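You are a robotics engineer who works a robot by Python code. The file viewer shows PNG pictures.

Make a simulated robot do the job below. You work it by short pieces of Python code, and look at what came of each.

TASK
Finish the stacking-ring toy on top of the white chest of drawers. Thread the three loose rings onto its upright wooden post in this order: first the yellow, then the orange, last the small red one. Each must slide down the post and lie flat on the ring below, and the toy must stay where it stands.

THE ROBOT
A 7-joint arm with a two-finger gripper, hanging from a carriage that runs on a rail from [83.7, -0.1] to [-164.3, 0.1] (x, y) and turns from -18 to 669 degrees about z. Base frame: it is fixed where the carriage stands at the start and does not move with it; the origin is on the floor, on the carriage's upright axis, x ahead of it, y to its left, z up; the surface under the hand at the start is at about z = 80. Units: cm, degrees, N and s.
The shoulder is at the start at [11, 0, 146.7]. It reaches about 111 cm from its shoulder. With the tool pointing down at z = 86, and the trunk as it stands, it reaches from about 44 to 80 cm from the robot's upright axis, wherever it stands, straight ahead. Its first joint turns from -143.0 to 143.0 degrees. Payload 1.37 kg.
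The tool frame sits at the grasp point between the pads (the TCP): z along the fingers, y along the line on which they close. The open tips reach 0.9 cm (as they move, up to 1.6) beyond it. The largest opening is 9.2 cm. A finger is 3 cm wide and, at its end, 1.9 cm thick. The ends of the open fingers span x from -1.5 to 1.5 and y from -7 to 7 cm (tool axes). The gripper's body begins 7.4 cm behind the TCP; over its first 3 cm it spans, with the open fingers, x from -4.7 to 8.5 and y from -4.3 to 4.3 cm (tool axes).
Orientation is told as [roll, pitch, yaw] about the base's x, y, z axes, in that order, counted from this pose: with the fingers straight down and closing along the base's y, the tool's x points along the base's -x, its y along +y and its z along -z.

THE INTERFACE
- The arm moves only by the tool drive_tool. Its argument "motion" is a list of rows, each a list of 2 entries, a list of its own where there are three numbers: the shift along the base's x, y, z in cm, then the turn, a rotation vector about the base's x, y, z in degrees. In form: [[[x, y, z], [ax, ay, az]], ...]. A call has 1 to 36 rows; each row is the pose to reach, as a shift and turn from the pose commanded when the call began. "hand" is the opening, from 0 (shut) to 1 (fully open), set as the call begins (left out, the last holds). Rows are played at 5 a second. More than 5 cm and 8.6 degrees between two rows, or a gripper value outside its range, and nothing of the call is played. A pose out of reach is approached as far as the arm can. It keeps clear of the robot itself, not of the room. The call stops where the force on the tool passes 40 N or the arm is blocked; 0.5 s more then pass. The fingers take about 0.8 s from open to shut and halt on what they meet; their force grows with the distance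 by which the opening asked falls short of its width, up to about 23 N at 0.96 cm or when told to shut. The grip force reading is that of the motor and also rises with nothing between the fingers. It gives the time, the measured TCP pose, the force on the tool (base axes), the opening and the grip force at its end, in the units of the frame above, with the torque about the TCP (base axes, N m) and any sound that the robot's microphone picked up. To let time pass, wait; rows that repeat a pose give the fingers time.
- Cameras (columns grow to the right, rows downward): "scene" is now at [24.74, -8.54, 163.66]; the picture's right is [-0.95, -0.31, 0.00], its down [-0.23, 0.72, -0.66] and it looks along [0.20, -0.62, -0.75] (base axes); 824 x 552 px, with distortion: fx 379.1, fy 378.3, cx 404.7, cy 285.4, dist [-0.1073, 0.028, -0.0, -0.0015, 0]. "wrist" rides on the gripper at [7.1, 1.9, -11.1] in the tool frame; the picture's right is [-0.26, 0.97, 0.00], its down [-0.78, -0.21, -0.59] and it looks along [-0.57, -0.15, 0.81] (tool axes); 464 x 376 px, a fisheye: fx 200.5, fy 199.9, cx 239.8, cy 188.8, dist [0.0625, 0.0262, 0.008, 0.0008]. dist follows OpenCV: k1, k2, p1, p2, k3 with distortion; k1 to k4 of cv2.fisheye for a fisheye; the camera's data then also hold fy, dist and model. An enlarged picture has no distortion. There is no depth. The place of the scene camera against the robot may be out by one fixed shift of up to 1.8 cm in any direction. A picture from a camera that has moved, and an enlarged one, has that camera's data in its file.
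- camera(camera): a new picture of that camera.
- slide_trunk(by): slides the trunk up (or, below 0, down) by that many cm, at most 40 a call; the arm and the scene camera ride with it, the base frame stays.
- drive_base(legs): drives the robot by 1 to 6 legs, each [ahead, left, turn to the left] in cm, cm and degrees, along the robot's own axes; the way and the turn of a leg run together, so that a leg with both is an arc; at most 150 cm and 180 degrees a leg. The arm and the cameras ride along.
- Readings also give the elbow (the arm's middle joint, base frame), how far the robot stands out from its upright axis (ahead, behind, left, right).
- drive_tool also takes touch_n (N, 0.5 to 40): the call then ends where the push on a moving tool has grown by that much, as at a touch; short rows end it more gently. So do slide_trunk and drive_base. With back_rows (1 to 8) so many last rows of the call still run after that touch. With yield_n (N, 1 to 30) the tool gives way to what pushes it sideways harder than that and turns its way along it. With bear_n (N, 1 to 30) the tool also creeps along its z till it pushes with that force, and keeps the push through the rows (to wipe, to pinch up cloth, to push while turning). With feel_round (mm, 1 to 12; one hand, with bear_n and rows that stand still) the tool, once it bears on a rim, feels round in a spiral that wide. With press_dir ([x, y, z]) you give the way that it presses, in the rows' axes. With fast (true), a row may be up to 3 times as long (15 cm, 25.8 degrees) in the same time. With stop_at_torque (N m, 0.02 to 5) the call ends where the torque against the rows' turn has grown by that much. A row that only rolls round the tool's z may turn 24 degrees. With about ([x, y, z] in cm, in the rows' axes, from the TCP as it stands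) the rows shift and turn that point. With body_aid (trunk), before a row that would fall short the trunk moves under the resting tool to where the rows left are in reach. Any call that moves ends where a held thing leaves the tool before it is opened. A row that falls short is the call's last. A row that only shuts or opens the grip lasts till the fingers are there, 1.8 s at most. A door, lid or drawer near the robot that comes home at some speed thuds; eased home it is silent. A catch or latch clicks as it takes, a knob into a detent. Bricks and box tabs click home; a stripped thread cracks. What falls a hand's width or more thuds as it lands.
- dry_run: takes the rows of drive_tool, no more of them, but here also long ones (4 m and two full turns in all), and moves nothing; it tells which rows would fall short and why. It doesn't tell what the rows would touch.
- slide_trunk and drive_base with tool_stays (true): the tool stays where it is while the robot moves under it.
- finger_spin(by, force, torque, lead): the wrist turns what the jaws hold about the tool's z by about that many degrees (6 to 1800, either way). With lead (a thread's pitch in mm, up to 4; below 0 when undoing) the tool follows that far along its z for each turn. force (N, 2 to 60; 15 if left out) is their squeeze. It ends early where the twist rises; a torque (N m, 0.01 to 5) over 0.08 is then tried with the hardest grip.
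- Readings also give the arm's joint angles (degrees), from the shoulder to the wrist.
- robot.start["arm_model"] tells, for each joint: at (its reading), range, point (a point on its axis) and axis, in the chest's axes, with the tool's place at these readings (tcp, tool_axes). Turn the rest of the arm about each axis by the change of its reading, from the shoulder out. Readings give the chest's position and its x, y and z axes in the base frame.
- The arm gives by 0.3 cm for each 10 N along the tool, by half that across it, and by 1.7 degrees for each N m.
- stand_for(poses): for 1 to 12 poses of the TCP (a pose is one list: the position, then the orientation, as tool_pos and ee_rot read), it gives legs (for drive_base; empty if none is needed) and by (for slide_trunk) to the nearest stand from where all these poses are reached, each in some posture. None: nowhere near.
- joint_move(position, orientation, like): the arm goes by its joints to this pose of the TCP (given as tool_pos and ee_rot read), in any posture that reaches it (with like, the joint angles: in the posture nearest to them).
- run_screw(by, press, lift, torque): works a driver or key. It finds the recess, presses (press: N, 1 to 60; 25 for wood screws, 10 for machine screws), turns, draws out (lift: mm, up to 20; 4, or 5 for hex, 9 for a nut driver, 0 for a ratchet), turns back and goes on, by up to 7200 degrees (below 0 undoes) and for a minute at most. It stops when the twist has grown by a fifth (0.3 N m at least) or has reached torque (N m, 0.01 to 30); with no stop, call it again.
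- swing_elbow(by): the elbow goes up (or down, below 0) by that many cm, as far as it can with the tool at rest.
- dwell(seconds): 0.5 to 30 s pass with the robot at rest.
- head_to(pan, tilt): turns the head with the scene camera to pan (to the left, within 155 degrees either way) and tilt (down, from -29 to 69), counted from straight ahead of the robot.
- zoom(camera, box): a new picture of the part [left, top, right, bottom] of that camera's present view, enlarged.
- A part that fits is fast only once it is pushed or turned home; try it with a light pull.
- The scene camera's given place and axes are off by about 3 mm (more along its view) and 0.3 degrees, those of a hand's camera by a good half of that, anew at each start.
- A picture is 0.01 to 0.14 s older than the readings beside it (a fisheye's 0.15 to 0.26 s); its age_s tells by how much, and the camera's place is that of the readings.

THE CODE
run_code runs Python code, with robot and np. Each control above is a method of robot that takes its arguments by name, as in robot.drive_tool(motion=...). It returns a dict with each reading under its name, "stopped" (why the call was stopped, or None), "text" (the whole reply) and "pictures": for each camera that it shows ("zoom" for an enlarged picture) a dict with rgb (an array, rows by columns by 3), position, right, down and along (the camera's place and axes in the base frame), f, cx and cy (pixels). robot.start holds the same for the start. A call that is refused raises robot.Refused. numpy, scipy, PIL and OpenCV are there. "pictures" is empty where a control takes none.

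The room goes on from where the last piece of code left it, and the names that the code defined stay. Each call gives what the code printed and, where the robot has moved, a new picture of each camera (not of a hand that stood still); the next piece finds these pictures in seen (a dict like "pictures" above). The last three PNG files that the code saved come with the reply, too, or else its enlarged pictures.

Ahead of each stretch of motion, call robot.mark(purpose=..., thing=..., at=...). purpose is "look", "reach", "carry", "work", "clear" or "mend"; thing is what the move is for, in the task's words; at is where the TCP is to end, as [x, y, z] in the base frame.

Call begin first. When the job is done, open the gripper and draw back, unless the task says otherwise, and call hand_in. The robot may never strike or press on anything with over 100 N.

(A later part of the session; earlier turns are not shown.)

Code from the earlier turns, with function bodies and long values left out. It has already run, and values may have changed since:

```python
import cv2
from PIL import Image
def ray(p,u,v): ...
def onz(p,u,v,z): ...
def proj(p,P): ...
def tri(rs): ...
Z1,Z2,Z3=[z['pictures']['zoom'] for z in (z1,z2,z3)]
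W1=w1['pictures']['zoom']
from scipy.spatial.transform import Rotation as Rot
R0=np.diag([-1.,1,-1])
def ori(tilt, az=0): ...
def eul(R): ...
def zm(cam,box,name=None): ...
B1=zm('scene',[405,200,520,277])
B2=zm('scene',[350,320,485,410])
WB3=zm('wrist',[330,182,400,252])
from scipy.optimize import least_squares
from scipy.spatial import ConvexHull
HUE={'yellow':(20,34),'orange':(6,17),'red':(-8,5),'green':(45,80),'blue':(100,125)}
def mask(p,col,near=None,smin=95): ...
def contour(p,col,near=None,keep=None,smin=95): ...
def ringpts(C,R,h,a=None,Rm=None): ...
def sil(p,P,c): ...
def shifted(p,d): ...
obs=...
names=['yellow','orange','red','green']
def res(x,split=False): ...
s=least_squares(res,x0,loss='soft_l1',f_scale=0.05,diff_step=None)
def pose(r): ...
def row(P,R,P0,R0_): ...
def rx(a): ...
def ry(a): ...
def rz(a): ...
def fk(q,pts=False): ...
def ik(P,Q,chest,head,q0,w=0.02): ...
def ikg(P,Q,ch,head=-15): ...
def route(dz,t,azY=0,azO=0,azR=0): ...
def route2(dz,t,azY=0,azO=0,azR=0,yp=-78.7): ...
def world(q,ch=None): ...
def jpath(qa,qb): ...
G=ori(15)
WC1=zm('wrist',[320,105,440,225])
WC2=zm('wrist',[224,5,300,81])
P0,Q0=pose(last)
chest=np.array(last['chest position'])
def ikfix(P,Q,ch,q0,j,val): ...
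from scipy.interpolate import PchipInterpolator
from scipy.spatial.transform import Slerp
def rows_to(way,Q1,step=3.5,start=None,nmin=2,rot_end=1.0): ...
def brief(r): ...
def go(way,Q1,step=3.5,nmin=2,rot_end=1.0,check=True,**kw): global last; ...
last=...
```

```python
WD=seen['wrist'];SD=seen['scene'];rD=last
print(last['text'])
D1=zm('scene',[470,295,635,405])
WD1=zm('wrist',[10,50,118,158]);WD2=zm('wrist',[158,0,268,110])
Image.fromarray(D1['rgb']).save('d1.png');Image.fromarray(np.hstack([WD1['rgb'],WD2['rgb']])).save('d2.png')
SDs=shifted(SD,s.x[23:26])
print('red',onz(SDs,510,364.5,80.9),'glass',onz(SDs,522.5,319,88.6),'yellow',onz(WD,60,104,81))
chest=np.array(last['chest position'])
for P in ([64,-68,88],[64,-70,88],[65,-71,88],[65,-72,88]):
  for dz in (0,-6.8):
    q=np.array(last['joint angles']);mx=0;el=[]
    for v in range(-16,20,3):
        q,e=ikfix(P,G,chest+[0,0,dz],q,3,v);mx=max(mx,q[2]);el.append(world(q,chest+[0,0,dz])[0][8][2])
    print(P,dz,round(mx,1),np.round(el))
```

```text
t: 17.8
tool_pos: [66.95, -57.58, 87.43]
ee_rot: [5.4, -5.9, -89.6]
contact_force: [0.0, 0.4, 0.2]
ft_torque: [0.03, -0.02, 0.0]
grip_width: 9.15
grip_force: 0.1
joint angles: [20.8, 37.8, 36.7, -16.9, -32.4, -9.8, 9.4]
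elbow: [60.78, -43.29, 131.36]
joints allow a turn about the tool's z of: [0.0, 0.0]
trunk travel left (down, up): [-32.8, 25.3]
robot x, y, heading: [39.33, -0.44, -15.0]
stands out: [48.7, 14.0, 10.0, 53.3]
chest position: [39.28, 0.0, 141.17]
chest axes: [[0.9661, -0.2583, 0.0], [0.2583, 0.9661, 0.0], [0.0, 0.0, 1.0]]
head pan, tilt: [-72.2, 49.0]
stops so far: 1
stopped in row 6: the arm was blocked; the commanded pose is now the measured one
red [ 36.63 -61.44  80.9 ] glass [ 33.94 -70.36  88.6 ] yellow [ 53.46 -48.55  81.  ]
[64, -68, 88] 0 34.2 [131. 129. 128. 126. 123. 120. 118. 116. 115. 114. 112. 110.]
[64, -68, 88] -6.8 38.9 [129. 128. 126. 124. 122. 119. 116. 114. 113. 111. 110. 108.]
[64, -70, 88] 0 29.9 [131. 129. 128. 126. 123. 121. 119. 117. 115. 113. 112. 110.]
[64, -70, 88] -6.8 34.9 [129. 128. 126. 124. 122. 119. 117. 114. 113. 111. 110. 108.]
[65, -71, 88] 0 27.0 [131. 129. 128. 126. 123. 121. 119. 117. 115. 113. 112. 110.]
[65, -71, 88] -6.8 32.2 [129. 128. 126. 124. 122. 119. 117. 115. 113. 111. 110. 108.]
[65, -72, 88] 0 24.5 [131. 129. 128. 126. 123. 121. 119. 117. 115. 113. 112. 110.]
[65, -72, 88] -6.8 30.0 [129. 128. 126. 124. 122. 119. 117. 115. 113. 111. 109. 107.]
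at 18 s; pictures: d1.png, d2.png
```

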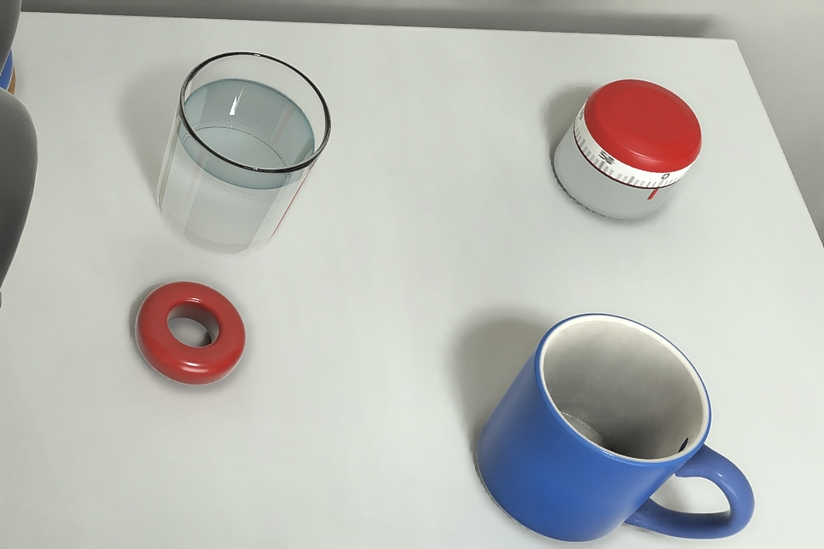

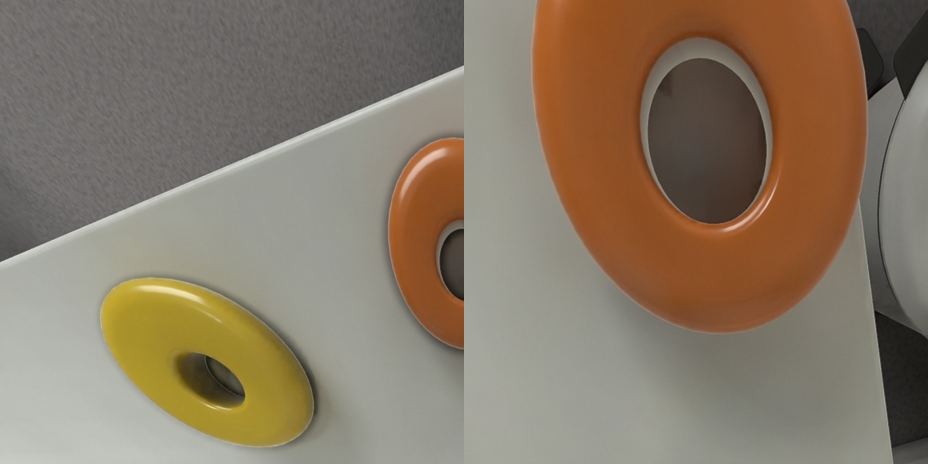

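```python
robot.mark(purpose='mend',thing='arm posture for the yellow ring',at=[66,-70,88.5])
if go([[66,-70,88.5]],G,step=3) and np.linalg.norm(pose(last)[0]-[66,-70,88.5])<1.5:
    last=robot.swing_elbow(by=-float(last['elbow'][2]-114));print(last['text'])
```

```text
{'stopped': None, 't': 19.4, 'tool_pos': [65.92, -70.11, 88.34], 'ee_rot': [-0.1, -14.6, -90.2], 'contact_force': [0.3, 0.0, -0.6], 'ft_torque': [0.0, -0.05, 0.01], 'grip_width': 9.15, 'grip_force': 0.1, 'joint angles': [24.8, 30.7, 25.0, -8.5, -2.4, -14.3, 1.6], 'chest position': [39.28, -0.11, 140.82]} []
t: 22.1
tool_pos: [65.97, -70.14, 88.44]
ee_rot: [-0.2, -14.8, -89.9]
contact_force: [-0.4, 0.8, 1.2]
ft_torque: [-0.03, 0.0, 0.03]
grip_width: 9.15
grip_force: 0.2
joint angles: [25.4, 16.9, 24.2, 9.7, 25.1, -28.2, 13.4]
elbow: [61.38, -41.08, 114.19]
trunk travel left (down, up): [-32.8, 25.3]
robot x, y, heading: [39.5, -0.1, -14.9]
stands out: [51.1, 14.0, 10.3, 64.2]
chest position: [39.36, -0.07, 140.38]
chest axes: [[0.9661, -0.2582, -0.0001], [0.2582, 0.9661, 0.0002], [0.0, -0.0002, 1.0]]
head pan, tilt: [-72.2, 49.0]
stops so far: 1
at 22 s; pictures: scene, wrist
```

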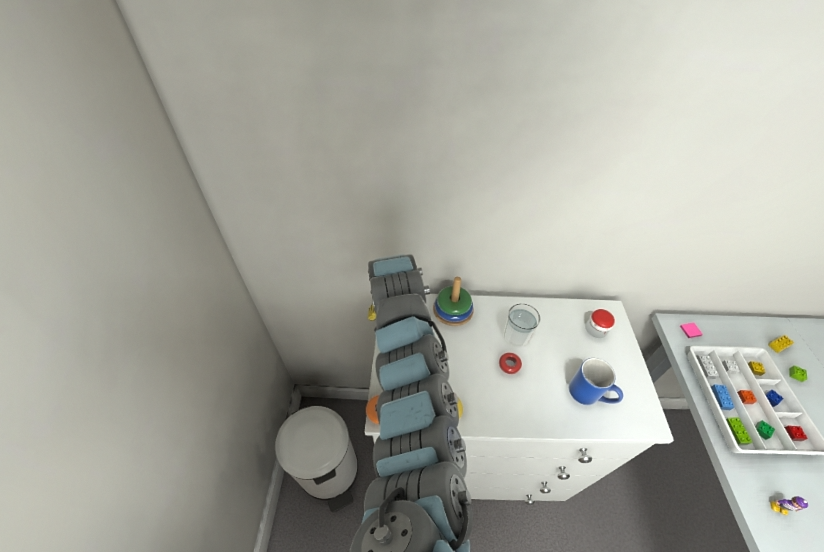

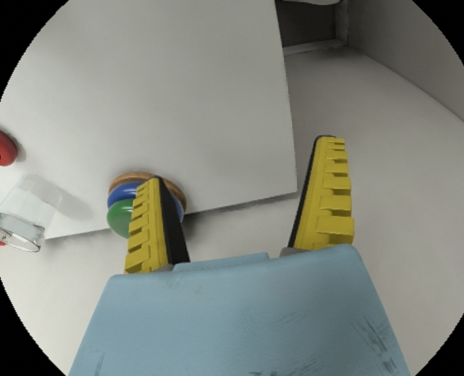

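```python
robot.mark(purpose='reach',thing='yellow ring',at=[53.6,-48.7,85.5])
go([[53.6,-48.7,85.5]],G,step=3)
```

```text
{'stopped': None, 't': 24.8, 'tool_pos': [53.68, -48.71, 85.6], 'ee_rot': [0.2, -15.4, -90.1], 'contact_force': [0.2, 0.2, 0.8], 'ft_torque': [0.02, 0.03, -0.03], 'grip_width': 9.15, 'grip_force': 0.2, 'joint angles': [60.2, 1.6, 30.5, 30.9, 56.9, -32.8, 42.9], 'chest position': [39.36, -0.1, 140.36]} []
at 25 s; pictures: scene, wrist
```

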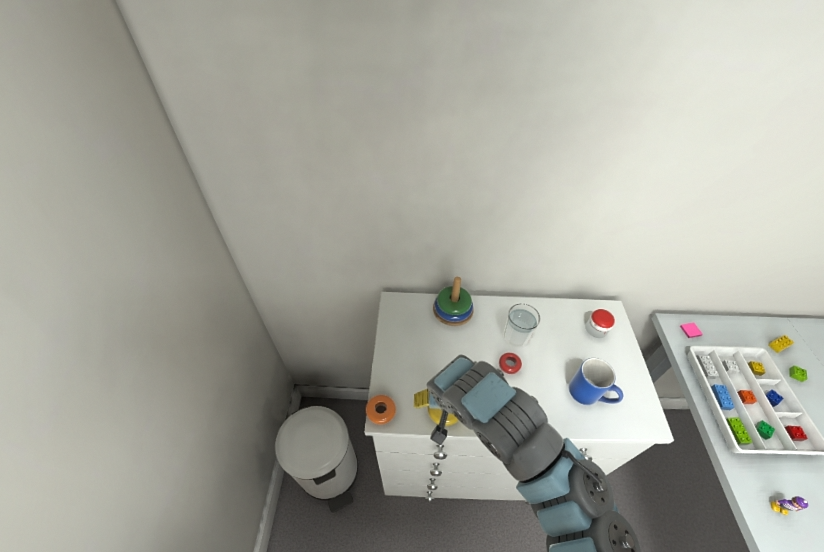

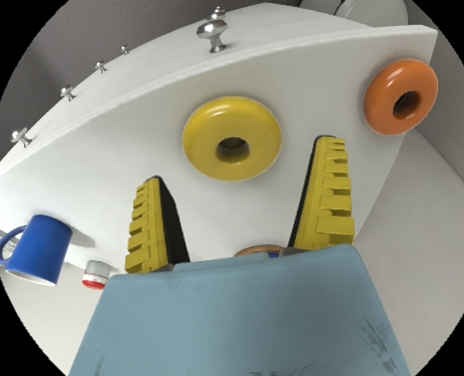

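```python
WE=seen['wrist'];rE=last
WE1=zm('wrist',[172,80,292,200]);WE2=zm('wrist',[352,48,448,144]);WE3=zm('wrist',[110,70,360,290])
Image.fromarray(np.hstack([WE1['rgb'],WE2['rgb'],WE3['rgb']])).save('e.png')
obs2=[o for o in obs if o[0]!='green' and o[1] is not W1]+[('yellow',WD1,'w',contour(WD1,'yellow')),('yellow',WE1,'w',contour(WE1,'yellow')),
 ('orange',WD2,'w',contour(WD2,'orange')),('orange',WE2,'w',contour(WE2,'orange')),('red',WC2,'w',contour(WC2,'red')),('red',D1,'B',contour(D1,'red',near=(160,350))),
 obs[9],obs[10],('green',WC1,'w',contour(WC1,'green',smin=60,keep=lambda u,v:(u<150)|(u>255)|(v<215)))]
def res2(x,split=False):
    out=[]
    for n,p,k,c in obs2:
        i=names.index(n)*5
        if k=='w': q=shifted(p,x[26]*p['right']+x[27]*p['down']+x[28]*p['along'])
        else: q=shifted(p,x[20:23] if k=='A' else x[23:26])
        v=x[i:i+3]-q['position'];dep=v@q['along'];dist=np.linalg.norm(v)
        out.append(sil(q,ringpts(x[i:i+3],x[i+3],x[i+4]),c)/p['f']*dep*(1 if dist<30 else 0.5))
    return out if split else np.r_[np.concatenate(out),x[26:29]*1.5]
s2=least_squares(res2,np.r_[s.x,0,0,0],loss='soft_l1',f_scale=0.1)
print(s2.x[:20].reshape(4,5),s2.x[20:])
for o,rr in zip(obs2,res2(s2.x,True)): print(o[0],o[2],round(float(rr.mean()),3),round(float(rr.std()),3))
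P,Q=pose(last);T=Q.as_matrix()@R0
for sy in (-1,1):
    print([proj(WE3,P+T@np.array([x_,sy*4.575,z_]))[0] for x_,z_ in ((1.5,0.9),(-1.5,0.9),(0,0),(1.5,-3))])
```

```text
[[ 53.37 -48.83  81.39   4.08   1.16]
 [ 68.21 -47.85  81.41   3.47   1.15]
 [ 36.71 -61.56  81.34   2.82   1.5 ]
 [ 50.64 -78.53  84.74   4.64   1.31]] [-0.04  1.86 -0.19 -0.05  1.56 -0.42  0.04  0.14 -0.08]
yellow A 0.003 0.016
yellow B 0.007 0.023
orange A 0.001 0.015
orange B -0.001 0.017
orange w -0.004 0.019
yellow w -0.005 0.015
red A -0.012 0.03
red w -0.002 0.028
yellow w 0.001 0.032
yellow w -0.009 0.027
orange w 0.002 0.014
orange w -0.0 0.025
red w 0.01 0.022
red B -0.006 0.034
green A 0.013 0.019
green B 0.003 0.023
green w -0.015 0.021
[array([139.34, 224.83]), array([165.6 , 272.62]), array([148.61, 261.37]), array([109.24, 281.09])]
[array([339.38, 175.69]), array([344.35, 234.06]), array([347.71, 216.76]), array([371.68, 223.92])]
at 25 s; pictures: e.png
```

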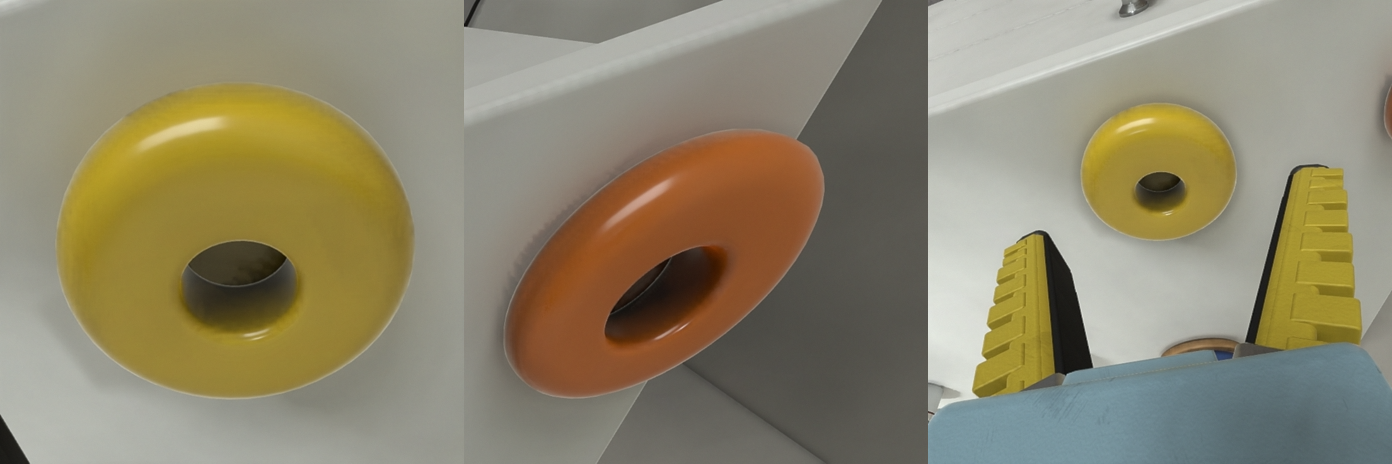

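```python
F1=zm('wrist',[115,165,215,280]);F2=zm('wrist',[270,125,375,255])
Image.fromarray(cv2.resize(np.hstack([F1['rgb'],F2['rgb']]),None,fx=1.5,fy=1.5,interpolation=cv2.INTER_CUBIC)).save('f.png')
def tool_on_x(p,u,v,xx,r):
    P,Q=pose(r);T=Q.as_matrix()@R0;o,d=ray(p,u,v);o=T.T@(o-P);d=T.T@d
    return o+d*(xx-o[0])/d[0]
for uv in [(115,232),(120,237),(136,372),(80,250),(363,172),(370,166),(319,342),(414,169)]: print(uv,tool_on_x(WE3,*uv,1.5,last))
for uv in [(143,275),(165,367)]: print(uv,tool_on_x(WE3,*uv,-1.5,last))
# front-left corner of the top
cA=shifted(Z3,s2.x[20:23]);cB=shifted(B2,s2.x[23:26])
print(tri([ray(cA,92,348),ray(cB,29,414),ray(WB3,311,285),ray(WE,438,30)]))
```

```text
(115, 232) [ 1.5  -5.78  0.77]
(120, 237) [ 1.5  -5.3   0.16]
(136, 372) [ 1.5  -2.28 -6.95]
(80, 250) [ 1.5  -7.17 -0.16]
(363, 172) [1.5  5.48 0.71]
(370, 166) [1.5  5.88 1.1 ]
(319, 342) [ 1.5   2.13 -6.95]
(414, 169) [ 1.5   7.11 -0.08]
(143, 275) [-1.5  -5.93  1.12]
(165, 367) [-1.5  -3.33 -4.77]
(array([ 71.43, -42.69,  79.95]), [0.18717518126316338, 0.3938718476345828, 0.5810978327916675, 0.11683253794150825])
at 25 s; pictures: f.png
```

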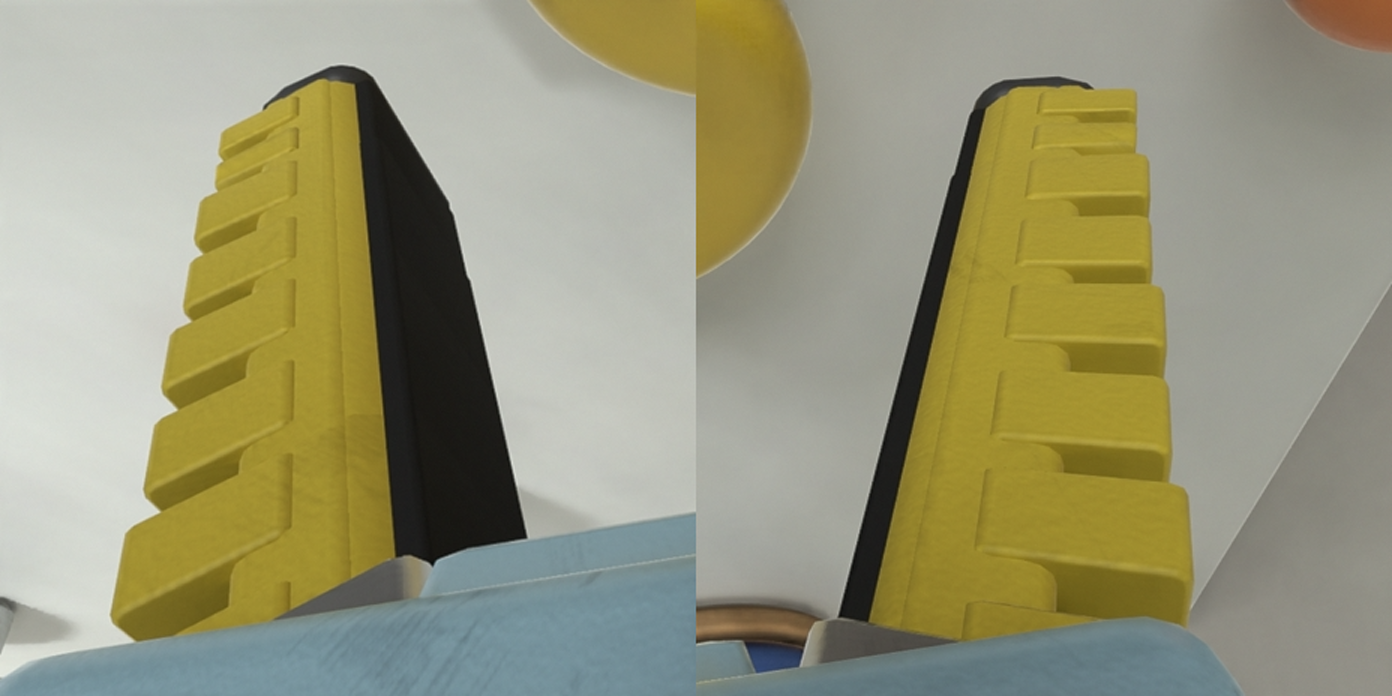

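```python
robot.mark(purpose='reach',thing='yellow ring',at=[53.4,-48.7,81.8])
r=go([[53.42,-48.7,81.85]],G,step=1.2,touch_n=5)
if r and r['stopped'] is None:
    last=robot.drive_tool(motion=[[[0,0,0],[0,0,0]]],hand=0.55);brief(last)
```

```text
{'stopped': None, 't': 26.6, 'tool_pos': [53.24, -48.65, 81.82], 'ee_rot': [0.3, -14.8, -90.0], 'contact_force': [0.3, -0.2, 0.0], 'ft_torque': [0.0, 0.02, -0.01], 'grip_width': 9.15, 'grip_force': 0.0, 'joint angles': [56.8, 0.7, 28.3, 29.1, 50.9, -31.6, 39.1], 'chest position': [39.23, -0.15, 140.45]} []
{'stopped': None, 't': 27.2, 'tool_pos': [53.29, -48.65, 81.8], 'ee_rot': [0.3, -14.8, -90.0], 'contact_force': [0.1, -0.5, 0.3], 'ft_torque': [-0.02, 0.02, 0.0], 'grip_width': 7.75, 'grip_force': 22.0, 'joint angles': [56.7, 0.7, 28.3, 29.1, 50.8, -31.6, 39.2], 'chest position': [39.23, -0.16, 140.45]} []
at 27 s; pictures: scene, wrist
```

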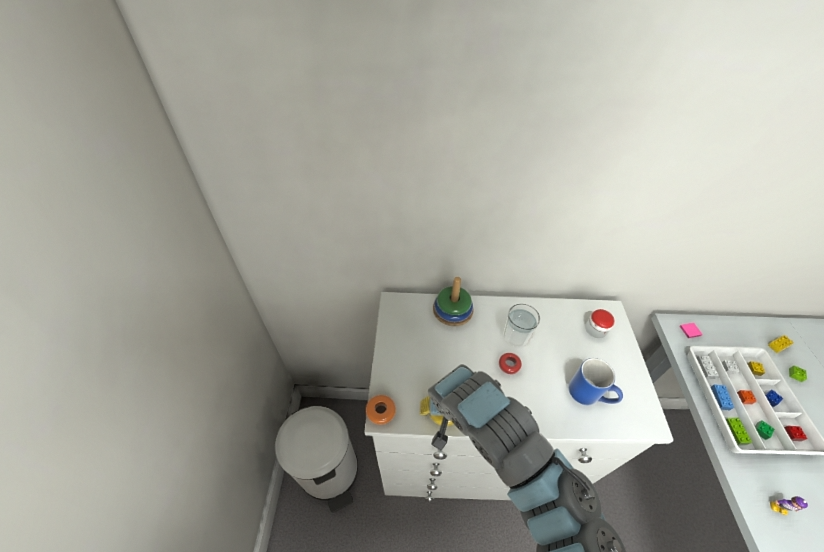

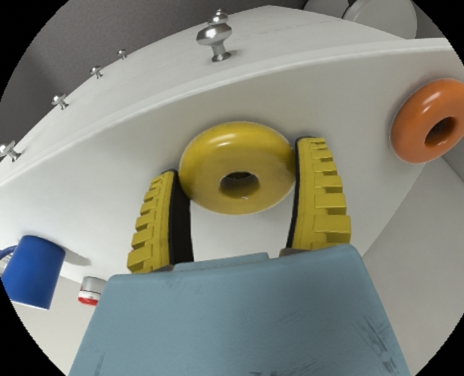

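```python
def wfix(p): return shifted(p,s2.x[26]*p['right']+s2.x[27]*p['down']+s2.x[28]*p['along'])
BOX=[160,90,320,250]
Y0=zm('wrist',BOX);rY0=last
def draw(p,Ps,col=(255,0,255),img=None,hull=True):
    img=p['rgb'].copy() if img is None else img
    for P in Ps:
        uv=proj(p,P)
        if hull: uv=uv[ConvexHull(uv).vertices]
        cv2.polylines(img,[np.round(uv*16).astype(np.int32)],True,col,1,cv2.LINE_AA,4)
    return img
def postpts(x,y,zt,r=0.95,zb=85.8,rr=0.45):
    t=np.linspace(0,2*np.pi,60,endpoint=False)
    prof=[(r,zb)]+[(r-rr+rr*np.cos(a),zt-rr+rr*np.sin(a)) for a in np.linspace(0,np.pi/2,8)]
    return np.vstack([np.c_[x+a*np.cos(t),y+a*np.sin(t),b+0*t] for a,b in prof])
cams=[wfix(WC1),shifted(Z2,s2.x[20:23]),shifted(B1,s2.x[23:26])]
HUE['wood']=(8,22)
cs=[contour(WC1,'wood',near=(250,340),smin=60,keep=lambda u,v:v>270),contour(Z2,'wood',near=(375,180),smin=60,keep=lambda u,v:v<250),contour(B1,'wood',near=(440,140),smin=60,keep=lambda u,v:v<240)]
def rp(x): return np.concatenate([sil(p,postpts(*x[:4],zb=83,rr=x[4]),c)/p['f']*((np.array([50.7,-78.6,90])-p['position'])@p['along']) for p,c in zip(cams,cs)])
sp=least_squares(rp,[50.7,-78.6,93.7,0.95,0.4],loss='soft_l1',f_scale=0.05);print(sp.x,sp.fun.std())
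Image.fromarray(np.hstack([draw(wfix(Y0),[ringpts(s2.x[:3],4.08,1.16)]),draw(cams[0],[postpts(*sp.x[:4],rr=sp.x[4]),ringpts(s2.x[15:18],*s2.x[18:20])])])).save('g.png')
P0,Q0=pose(last)
print(robot.dry_run(motion=[row(w,G,P0,Q0) for w in [[53.3,-49.5,85],[52,-60,92],[51,-71,97],[50.65,-78.4,97],[50.65,-78.4,90],[50.65,-78.4,87.3]]])['text'])
chest=np.array(last['chest position']);q=np.array(last['joint angles'])
for w in [[53.3,-49.5,85],[52,-60,92],[51,-71,97],[50.65,-78.4,97],[50.65,-78.4,90],[50.65,-78.4,87.3]]:
    q,e=ik(w,G,chest,-15,q);print(w,np.round(q),round(e,2))
```

```text
[ 50.64 -78.58  93.83   0.94   0.81] 0.03360724005743369
every row is in reach
[53.3, -49.5, 85] [ 60.   2.  28.  30.  52. -34.  39.] 0.0
[52, -60, 92] [ 54.   8.  28.  25.  52. -35.  28.] 0.0
[51, -71, 97] [ 44.  16.  26.  16.  35. -34.   7.] 0.0
[50.65, -78.4, 97] [ 46.  26.  19.   3.  10. -26.  -8.] 0.0
[50.65, -78.4, 90] [ 58.  24.  11.   2.   8. -23.  -5.] 0.0
[50.65, -78.4, 87.3] [ 69.  24.   4.   2.   3. -22.  -1.] 0.0
at 27 s; pictures: scene, wrist, g.png
```

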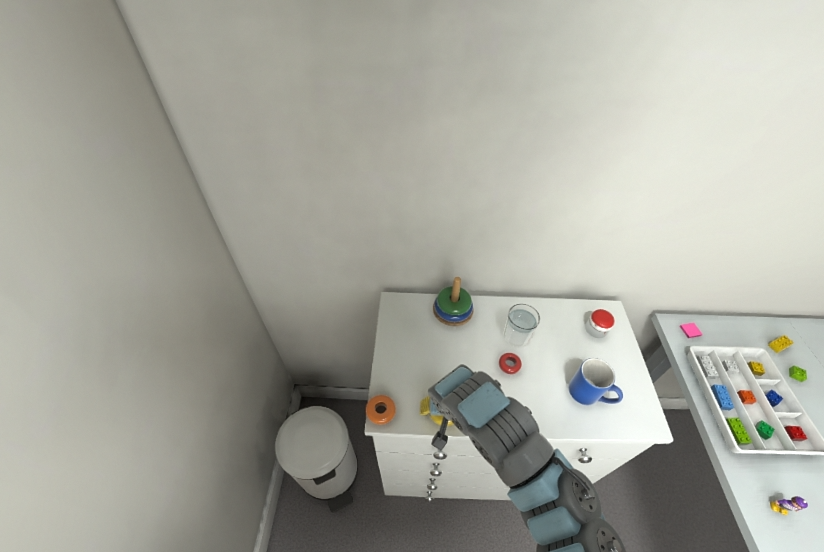

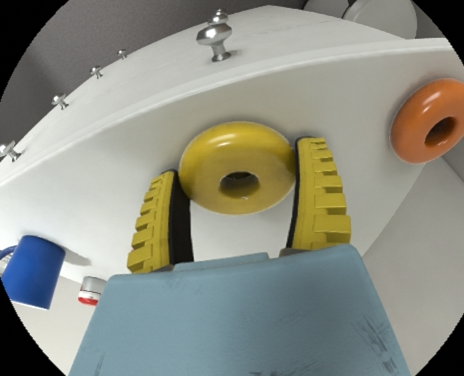

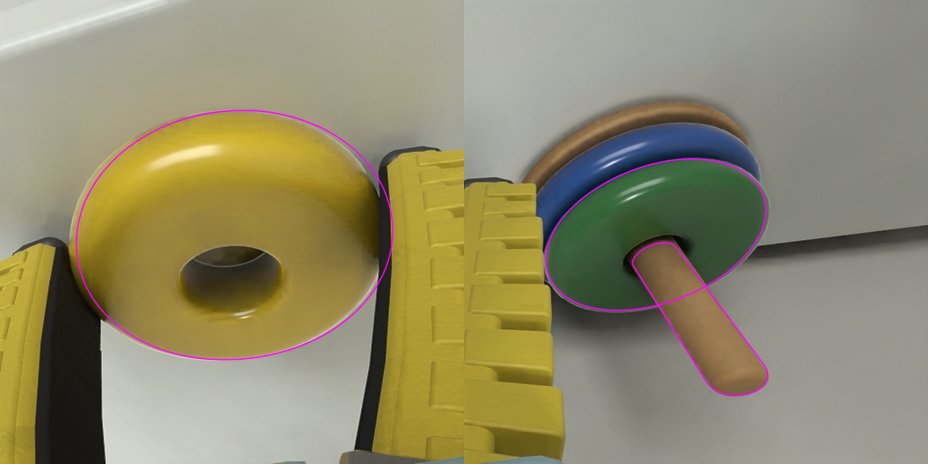

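```python
POST=sp.x[:3].copy()
robot.mark(purpose='carry',thing='yellow ring',at=[50.65,-78.45,87.6])
go([[53.3,-49.6,85.5],[52.2,-59,92.5],[51,-71,97],[50.68,-78.42,96.6]],G,step=2.8)
```

```text
{'stopped': None, 't': 31.1, 'tool_pos': [50.68, -78.35, 96.6], 'ee_rot': [-0.2, -14.9, -90.2], 'contact_force': [0.3, 0.4, -0.1], 'ft_torque': [-0.01, -0.01, -0.01], 'grip_width': 7.79, 'grip_force': 21.8, 'joint angles': [48.0, 25.4, 17.9, 3.6, 9.7, -26.2, -7.3], 'chest position': [39.23, -0.13, 140.45]} []
at 31 s; pictures: scene, wrist
```

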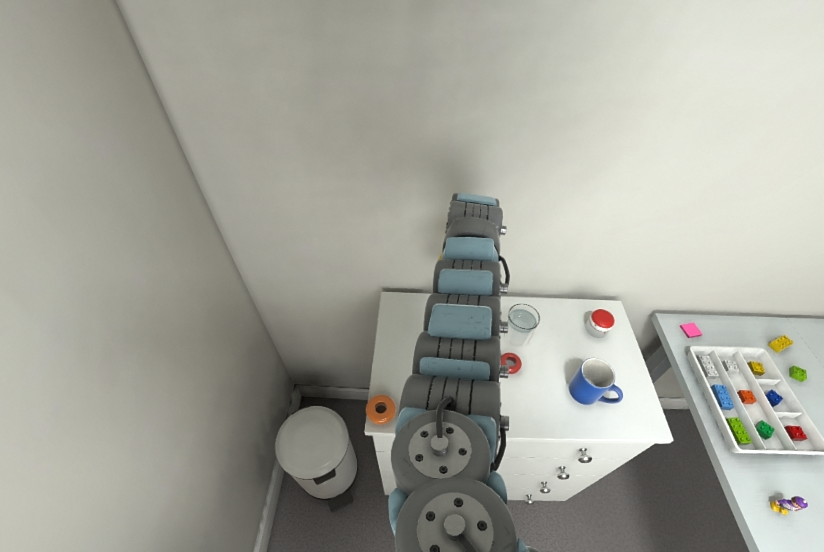

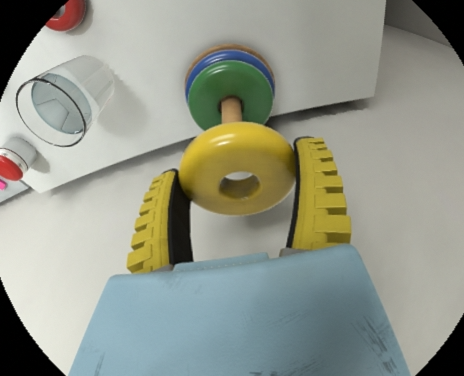

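```python
Y1=zm('wrist',BOX);T1=zm('wrist',[178,34,284,140])
def fitring(p,c,R,h,x0,tilt=False,zfix=None):
    def f(x):
        Rm=Rot.from_rotvec([x[3],0,0],degrees=True).as_matrix() if tilt else None
        C=np.array([x[0],x[1],x[2] if zfix is None else zfix])
        return sil(p,ringpts(C,R,h,Rm=Rm),c)
    s_=least_squares(f,np.r_[x0,0.],loss='soft_l1',f_scale=1.0);return s_.x,s_.fun.std()
kY=lambda u,v:(u>80)&(u<365)&(v<365)&((v<200)|((u>110)&(u<360)))
def cont_in(p,col,near,keep,u0,u1,smin=95):
    q=dict(p);im=p['rgb'].copy();im[:,:u0]=128;im[:,u1:]=128;q['rgb']=im
    return contour(q,col,near=near,keep=keep,smin=smin)
for p,r in ((Y0,rY0),(Y1,last)):
    c=cont_in(p,'yellow',(230,200),kY,66,380)
    x,e=fitring(wfix(p),c,4.08,1.16,pose(r)[0]);print(x,e,x[:3]-pose(r)[0])
    print('  tilt',fitring(wfix(p),c,4.08,1.16,pose(r)[0],tilt=True))
cg=contour(T1,'green',smin=60,keep=lambda u,v:(v<370)&((v<230)|(u<150)|(u>320)))
print('green',fitring(wfix(T1),cg,*s2.x[18:20],s2.x[15:18]),fitring(wfix(T1),cg,*s2.x[18:20],s2.x[15:18],zfix=s2.x[17]))
Image.fromarray(np.hstack([draw(wfix(Y1),[ringpts(x[:3],4.08,1.16),postpts(*sp.x[:4],rr=.6)]),draw(wfix(T1),[postpts(*sp.x[:4],rr=sp.x[4]),ringpts(s2.x[15:18],*s2.x[18:20])])])).save('g.png')
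```

```text
[ 53.18 -48.89  81.25   0.  ] 0.8674904195205827 [-0.11 -0.24 -0.55]
  tilt (array([ 53.16, -48.99,  81.14,  -1.57]), np.float64(0.5573188558553303))
[ 50.66 -78.48  96.11   0.  ] 1.3890375498042111 [-0.02 -0.13 -0.49]
  tilt (array([ 50.62, -78.65,  95.9 ,  -2.9 ]), np.float64(0.6882853074074009))
green (array([ 50.41, -78.46,  84.78,   0.  ]), np.float64(0.640189023668647)) (array([ 50.41, -78.47,  84.74,   0.  ]), np.float64(0.650910135767861))
at 31 s; pictures: g.png
```

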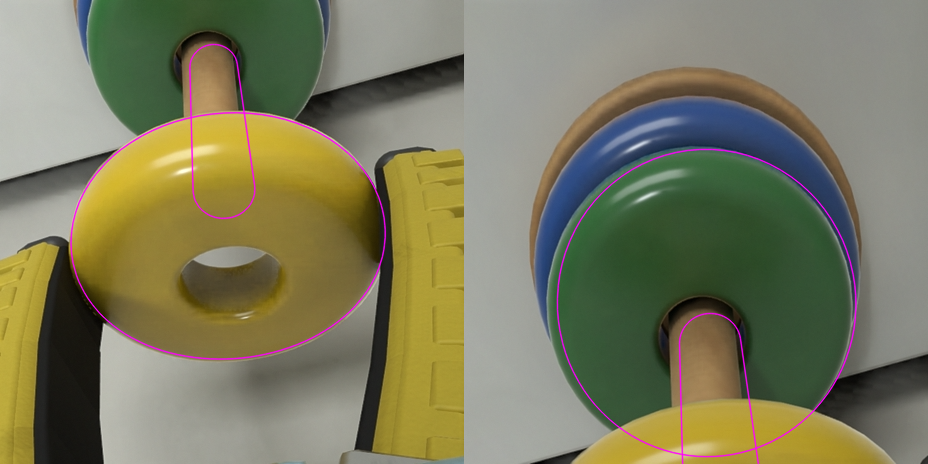

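```python
P0,Q0=pose(last)
m=[[[-0.15,0,-0.4],[0,0,0]],[[-0.2,0,-0.9],[0,0,0]]]+[[[-0.2,0,-z],[0,0,0]] for z in (1.4,1.9,2.4,2.9,3.4,3.8)]
last=robot.drive_tool(motion=m,touch_n=3);brief(last)
Y2=zm('wrist',BOX)
```

```text
{'stopped': None, 't': 33.1, 'tool_pos': [50.5, -78.4, 92.9], 'ee_rot': [-0.2, -14.9, -90.2], 'contact_force': [-0.9, 0.9, -1.4], 'ft_torque': [-0.01, -0.02, 0.02], 'grip_width': 7.79, 'grip_force': 21.9, 'joint angles': [51.8, 25.6, 15.2, 1.7, 8.3, -23.6, -7.1], 'chest position': [39.23, -0.15, 140.45]} []
at 33 s; pictures: scene, wrist, 150_zoom.png
```

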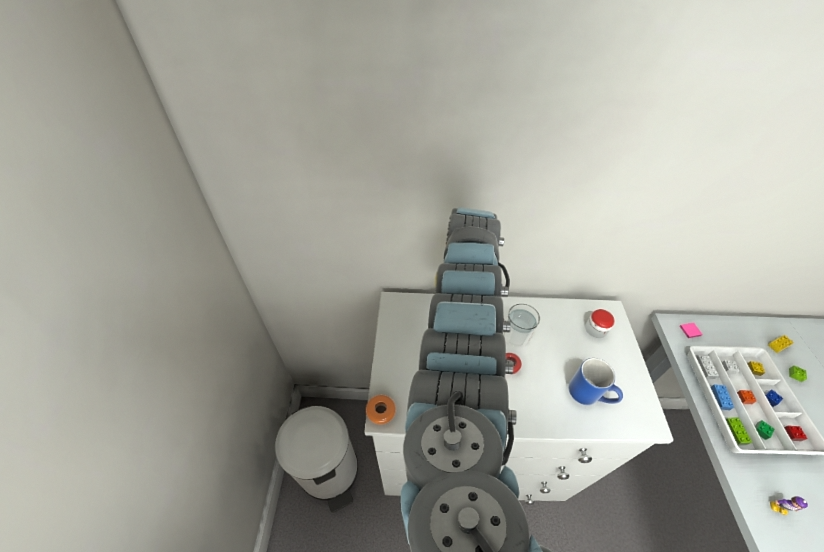

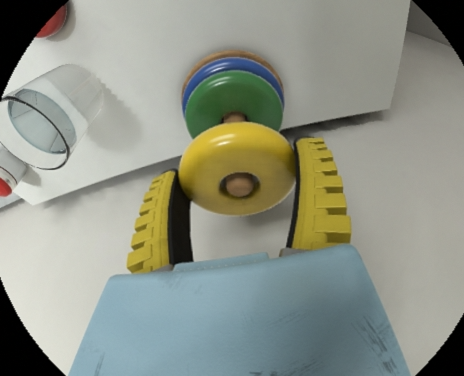

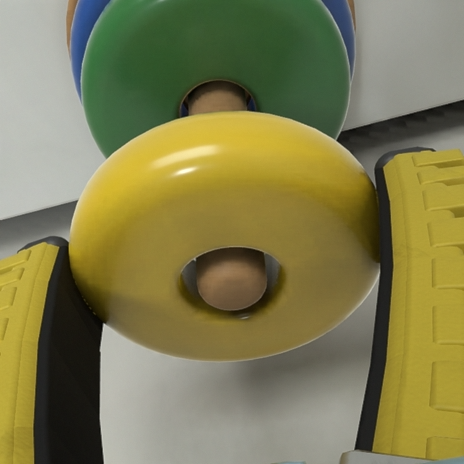

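```python
last=robot.slide_trunk(by=-5.5,touch_n=3.5);brief(last)
Y3=zm('wrist',[140,70,340,270])
```

```text
{'stopped': 'the force on the tool changed by as much as was asked; the commanded pose is now the measured one', 't': 37.3, 'tool_pos': [50.46, -78.51, 87.41], 'ee_rot': [-0.1, -14.9, -90.2], 'contact_force': [0.3, 0.2, -0.1], 'ft_torque': [0.0, -0.08, 0.06], 'grip_width': 7.79, 'grip_force': 21.6, 'joint angles': [52.1, 25.7, 15.0, 1.7, 8.1, -23.6, -7.0], 'chest position': [39.29, -0.07, 134.92]} []
at 37 s; pictures: scene, wrist, 153_zoom.png
```

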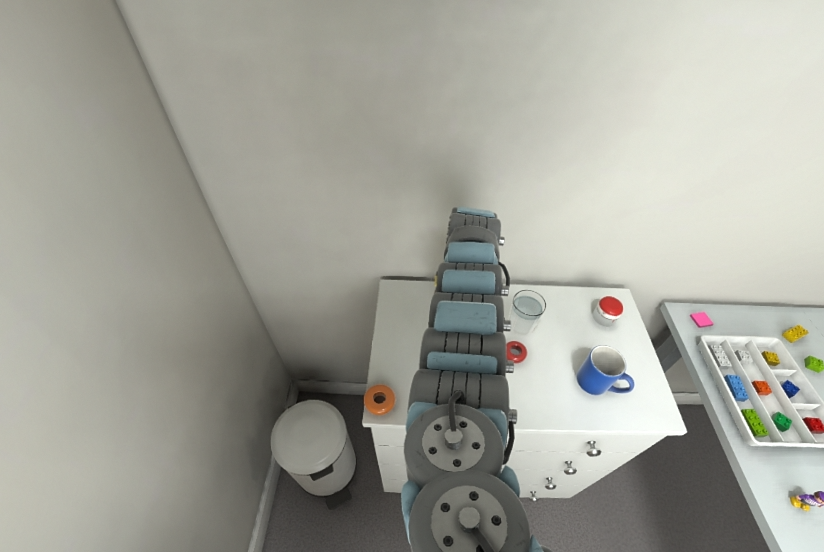

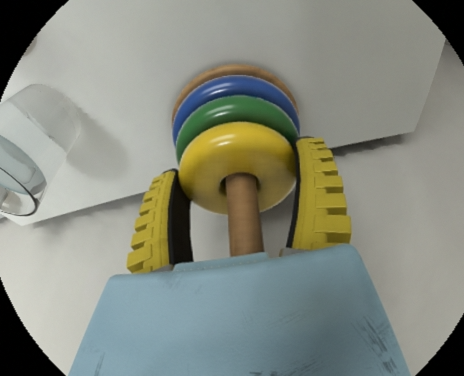

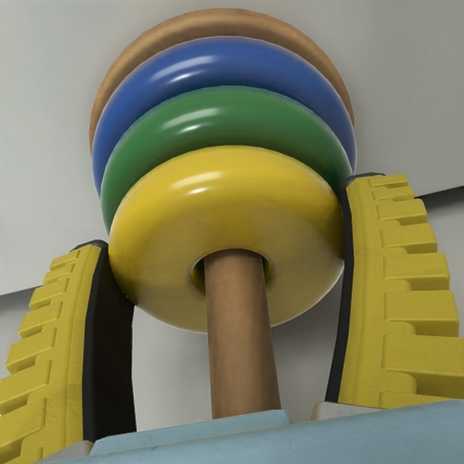

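```python
way=[[50.5,-77.6,91],[51.5,-71.5,92],[60,-58,89.5],[68.2,-47.7,85.3]]
print(robot.dry_run(motion=rows_to(way,G,2.8))['text'])
robot.mark(purpose='clear',thing='yellow ring',at=[51.5,-71.5,92])
last=robot.drive_tool(motion=[[[0,0,0],[0,0,0]]],hand=1.0);brief(last)
robot.mark(purpose='reach',thing='orange ring',at=[68.2,-47.7,81.9])
if last['grip_width']>8.9: go(way,G,step=2.8)
```

```text
every row is in reach
{'stopped': None, 't': 37.9, 'tool_pos': [50.46, -78.51, 87.41], 'ee_rot': [-0.1, -14.9, -90.2], 'contact_force': [0.2, -0.4, 1.1], 'ft_torque': [0.0, -0.02, 0.0], 'grip_width': 9.14, 'grip_force': 0.0, 'joint angles': [52.1, 25.7, 15.0, 1.7, 8.1, -23.6, -7.0], 'chest position': [39.28, -0.07, 134.92]} []
{'stopped': None, 't': 42.2, 'tool_pos': [68.33, -47.59, 85.21], 'ee_rot': [-0.2, -15.0, -90.2], 'contact_force': [0.0, -0.3, 0.5], 'ft_torque': [0.01, -0.02, 0.03], 'grip_width': 9.14, 'grip_force': 0.0, 'joint angles': [40.5, 4.5, 30.9, 30.9, 58.7, -36.8, 61.9], 'chest position': [39.25, -0.04, 135.09]} []
at 42 s; pictures: scene, wrist
```

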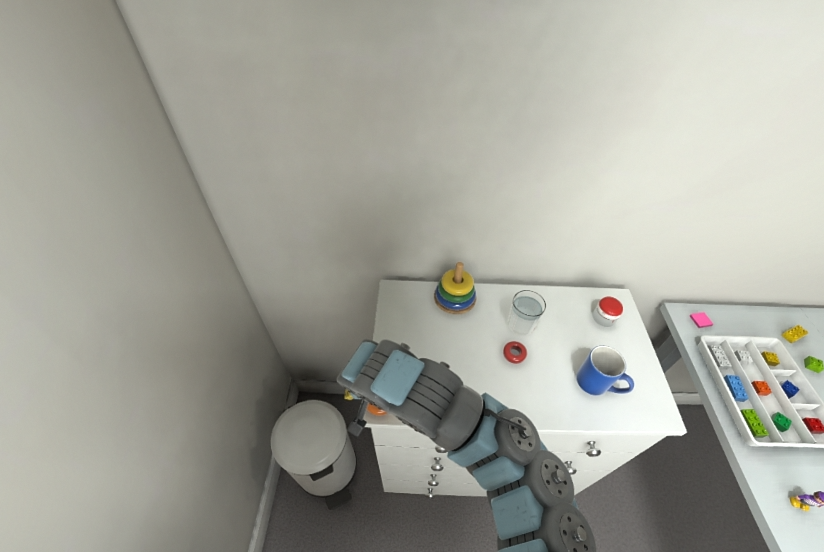

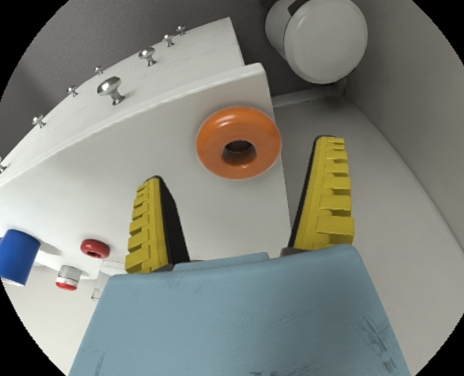

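```python
O0=zm('wrist',[180,85,296,201]);S1=zm('scene',[410,256,500,318])
print(fitring(wfix(O0),contour(O0,'orange'),3.47,1.15,s2.x[5:8]),fitring(wfix(O0),contour(O0,'orange'),3.47,1.15,s2.x[5:8],zfix=81.3))
S1s=shifted(S1,s2.x[23:26])
Image.fromarray(draw(S1s,[postpts(*sp.x[:4],zb=88.1,rr=sp.x[4])])).save('g.png');Image.fromarray(O0['rgb']).save('h.png')
```

```text
(array([ 68.4 , -47.91,  81.46,   0.  ]), np.float64(0.7645920649340922)) (array([ 68.39, -48.  ,  81.41,   0.  ]), np.float64(1.1314885840891076))
at 42 s; pictures: g.png, h.png
```

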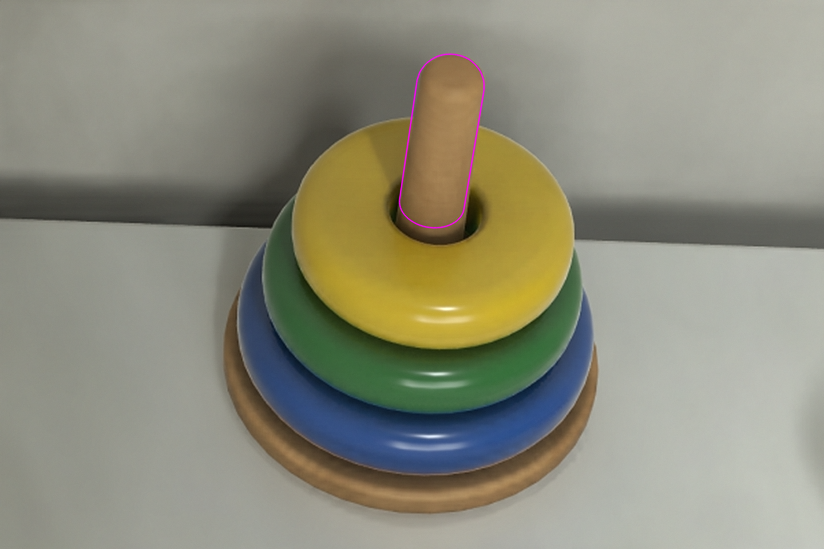

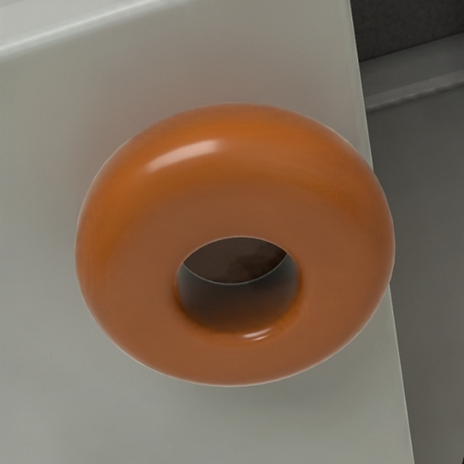

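```python
r=go([[68.45,-47.8,81.88]],G,step=1.2,touch_n=5)
if r and r['stopped'] is None:
    last=robot.drive_tool(motion=[[[0,0,0],[0,0,0]]],hand=0.45);brief(last)
O1=zm('wrist',BOX);rO1=last
```

```text
{'stopped': None, 't': 44.0, 'tool_pos': [68.44, -47.88, 81.89], 'ee_rot': [-0.1, -14.9, -89.7], 'contact_force': [-0.2, -0.1, 0.1], 'ft_torque': [0.01, -0.01, -0.03], 'grip_width': 9.14, 'grip_force': 0.1, 'joint angles': [36.9, 3.4, 30.3, 29.5, 54.1, -35.1, 59.4], 'chest position': [39.26, -0.04, 135.09]} []
{'stopped': None, 't': 44.8, 'tool_pos': [68.41, -47.89, 81.95], 'ee_rot': [0.3, -15.0, -89.8], 'contact_force': [-0.6, -0.2, 0.6], 'ft_torque': [0.01, -0.02, -0.02], 'grip_width': 6.57, 'grip_force': 22.8, 'joint angles': [37.1, 3.4, 30.2, 29.5, 54.2, -35.1, 59.4], 'chest position': [39.25, -0.03, 135.09]} []
at 45 s; pictures: scene, wrist, 165_zoom.png
```

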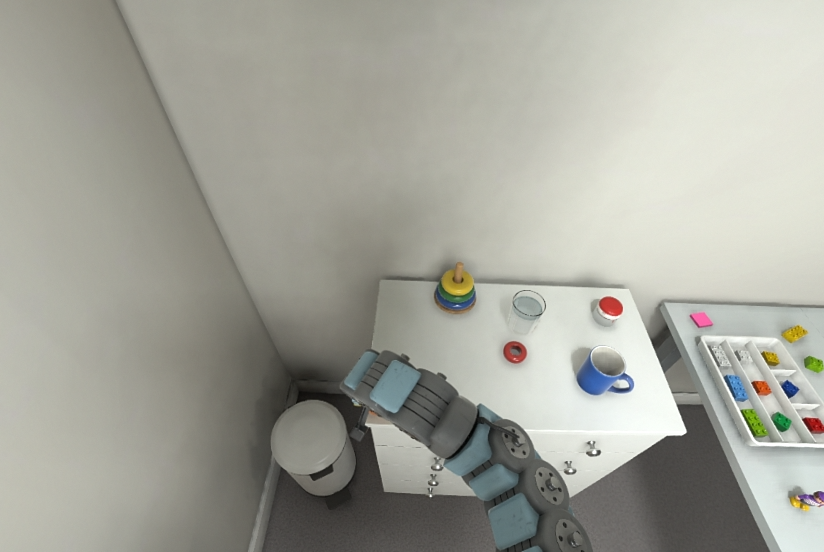

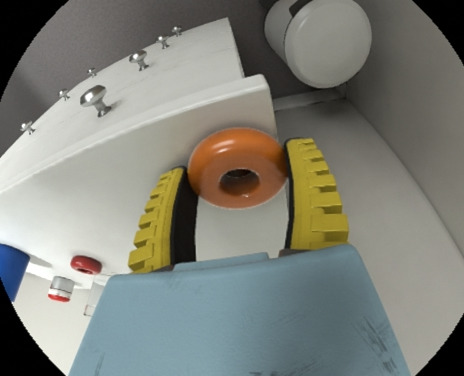

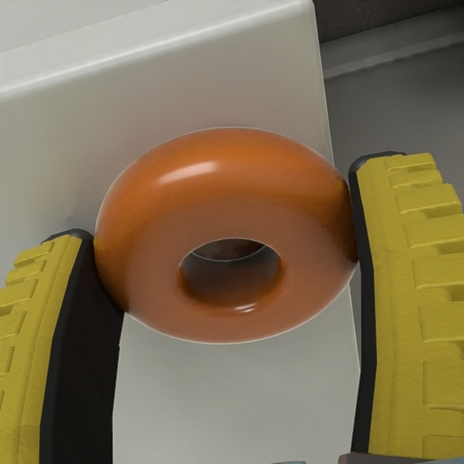

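```python
kO=lambda u,v:(v<185)|((u>130)&(u<345))|((u<130)&(v<228))
x,e=fitring(wfix(O1),contour(O1,'orange',near=(230,200),keep=kO),3.47,1.15,pose(last)[0]);off=x[:3]-pose(last)[0];print(x,e,off)
robot.mark(purpose='carry',thing='orange ring',at=[50.5,-78.45,89.6])
tgt=[50.46-off[0],-78.55-off[1],96.4]
if go([[67.8,-49,85.3],[61.5,-59.5,91.5],[54,-72,96.8],tgt],G,step=2.8):
    O2=zm('wrist',BOX);T2=zm('wrist',[178,34,284,140])
    x,e=fitring(wfix(O2),contour(O2,'orange',near=(230,200),keep=lambda u,v:kO(u,v)&((v>150)|(u<165)|(u>255))),3.47,1.15,pose(last)[0]);print(x,e,x[:3]-pose(last)[0])
    Image.fromarray(np.hstack([draw(wfix(O2),[ringpts(x[:3],3.47,1.15)]),draw(wfix(T2),[postpts(x[0],x[1],93.8,zb=88)])])).save('g.png')
```

```text
[ 68.3  -47.91  81.31   0.  ] 0.6550100722111046 [-0.11 -0.02 -0.64]
{'stopped': None, 't': 49.2, 'tool_pos': [50.59, -78.56, 96.27], 'ee_rot': [-0.1, -15.0, -90.0], 'contact_force': [0.1, -0.1, -0.7], 'ft_torque': [0.02, -0.02, 0.01], 'grip_width': 6.57, 'grip_force': 23.4, 'joint angles': [45.7, 25.9, 19.9, 5.3, 10.0, -28.9, -7.9], 'chest position': [39.29, -0.01, 135.14]} []
[ 50.42 -78.48  95.61   0.  ] 1.3122146346622678 [-0.17  0.08 -0.66]
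at 49 s; pictures: scene, wrist, g.png
```

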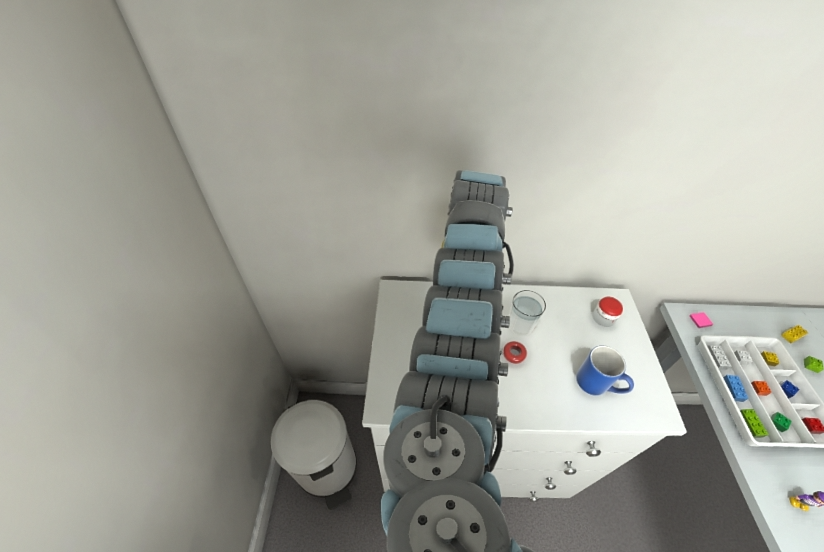

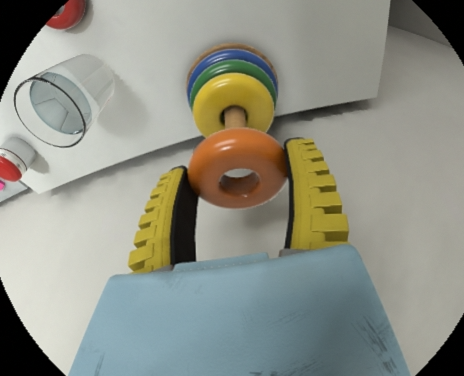

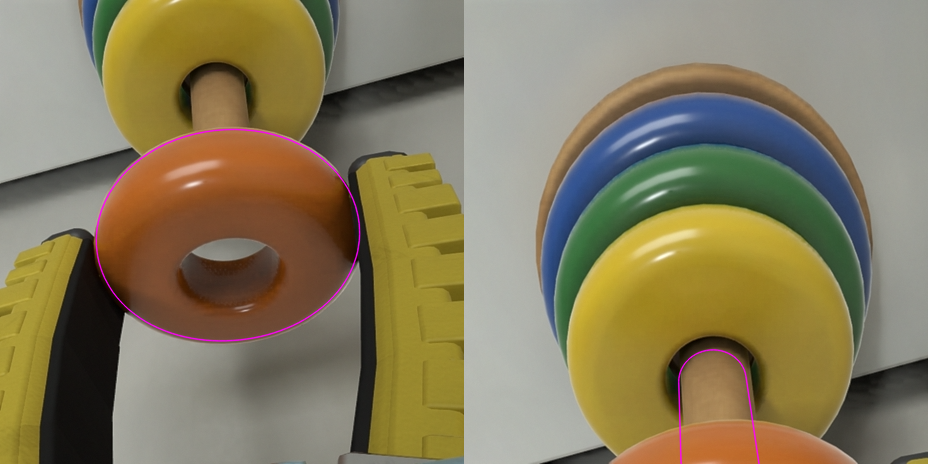

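```python
m=[[[0.03,0,-float(z)],[0,0,0]] for z in list(np.arange(0.5,6.01,0.5))+[6.3,6.55,6.75]]
print(robot.dry_run(motion=m)['text'])
last=robot.drive_tool(motion=m,touch_n=3);brief(last)
O3=zm('wrist',[140,70,340,270])
```

```text
every row is in reach
{'stopped': "stopped in row 15: the force on the tool changed by as much as was asked; the commanded pose now lies on the row's line, as far along as the tool got", 't': 53.1, 'tool_pos': [50.58, -78.45, 89.7], 'ee_rot': [0.0, -15.1, -90.0], 'contact_force': [-0.5, -1.3, 0.4], 'ft_torque': [0.01, -0.05, -0.02], 'grip_width': 6.57, 'grip_force': 23.1, 'joint angles': [49.3, 25.8, 17.0, 2.5, 9.1, -24.8, -7.8], 'chest position': [39.29, -0.01, 135.14]} []
at 53 s; pictures: scene, wrist, 174_zoom.png
```

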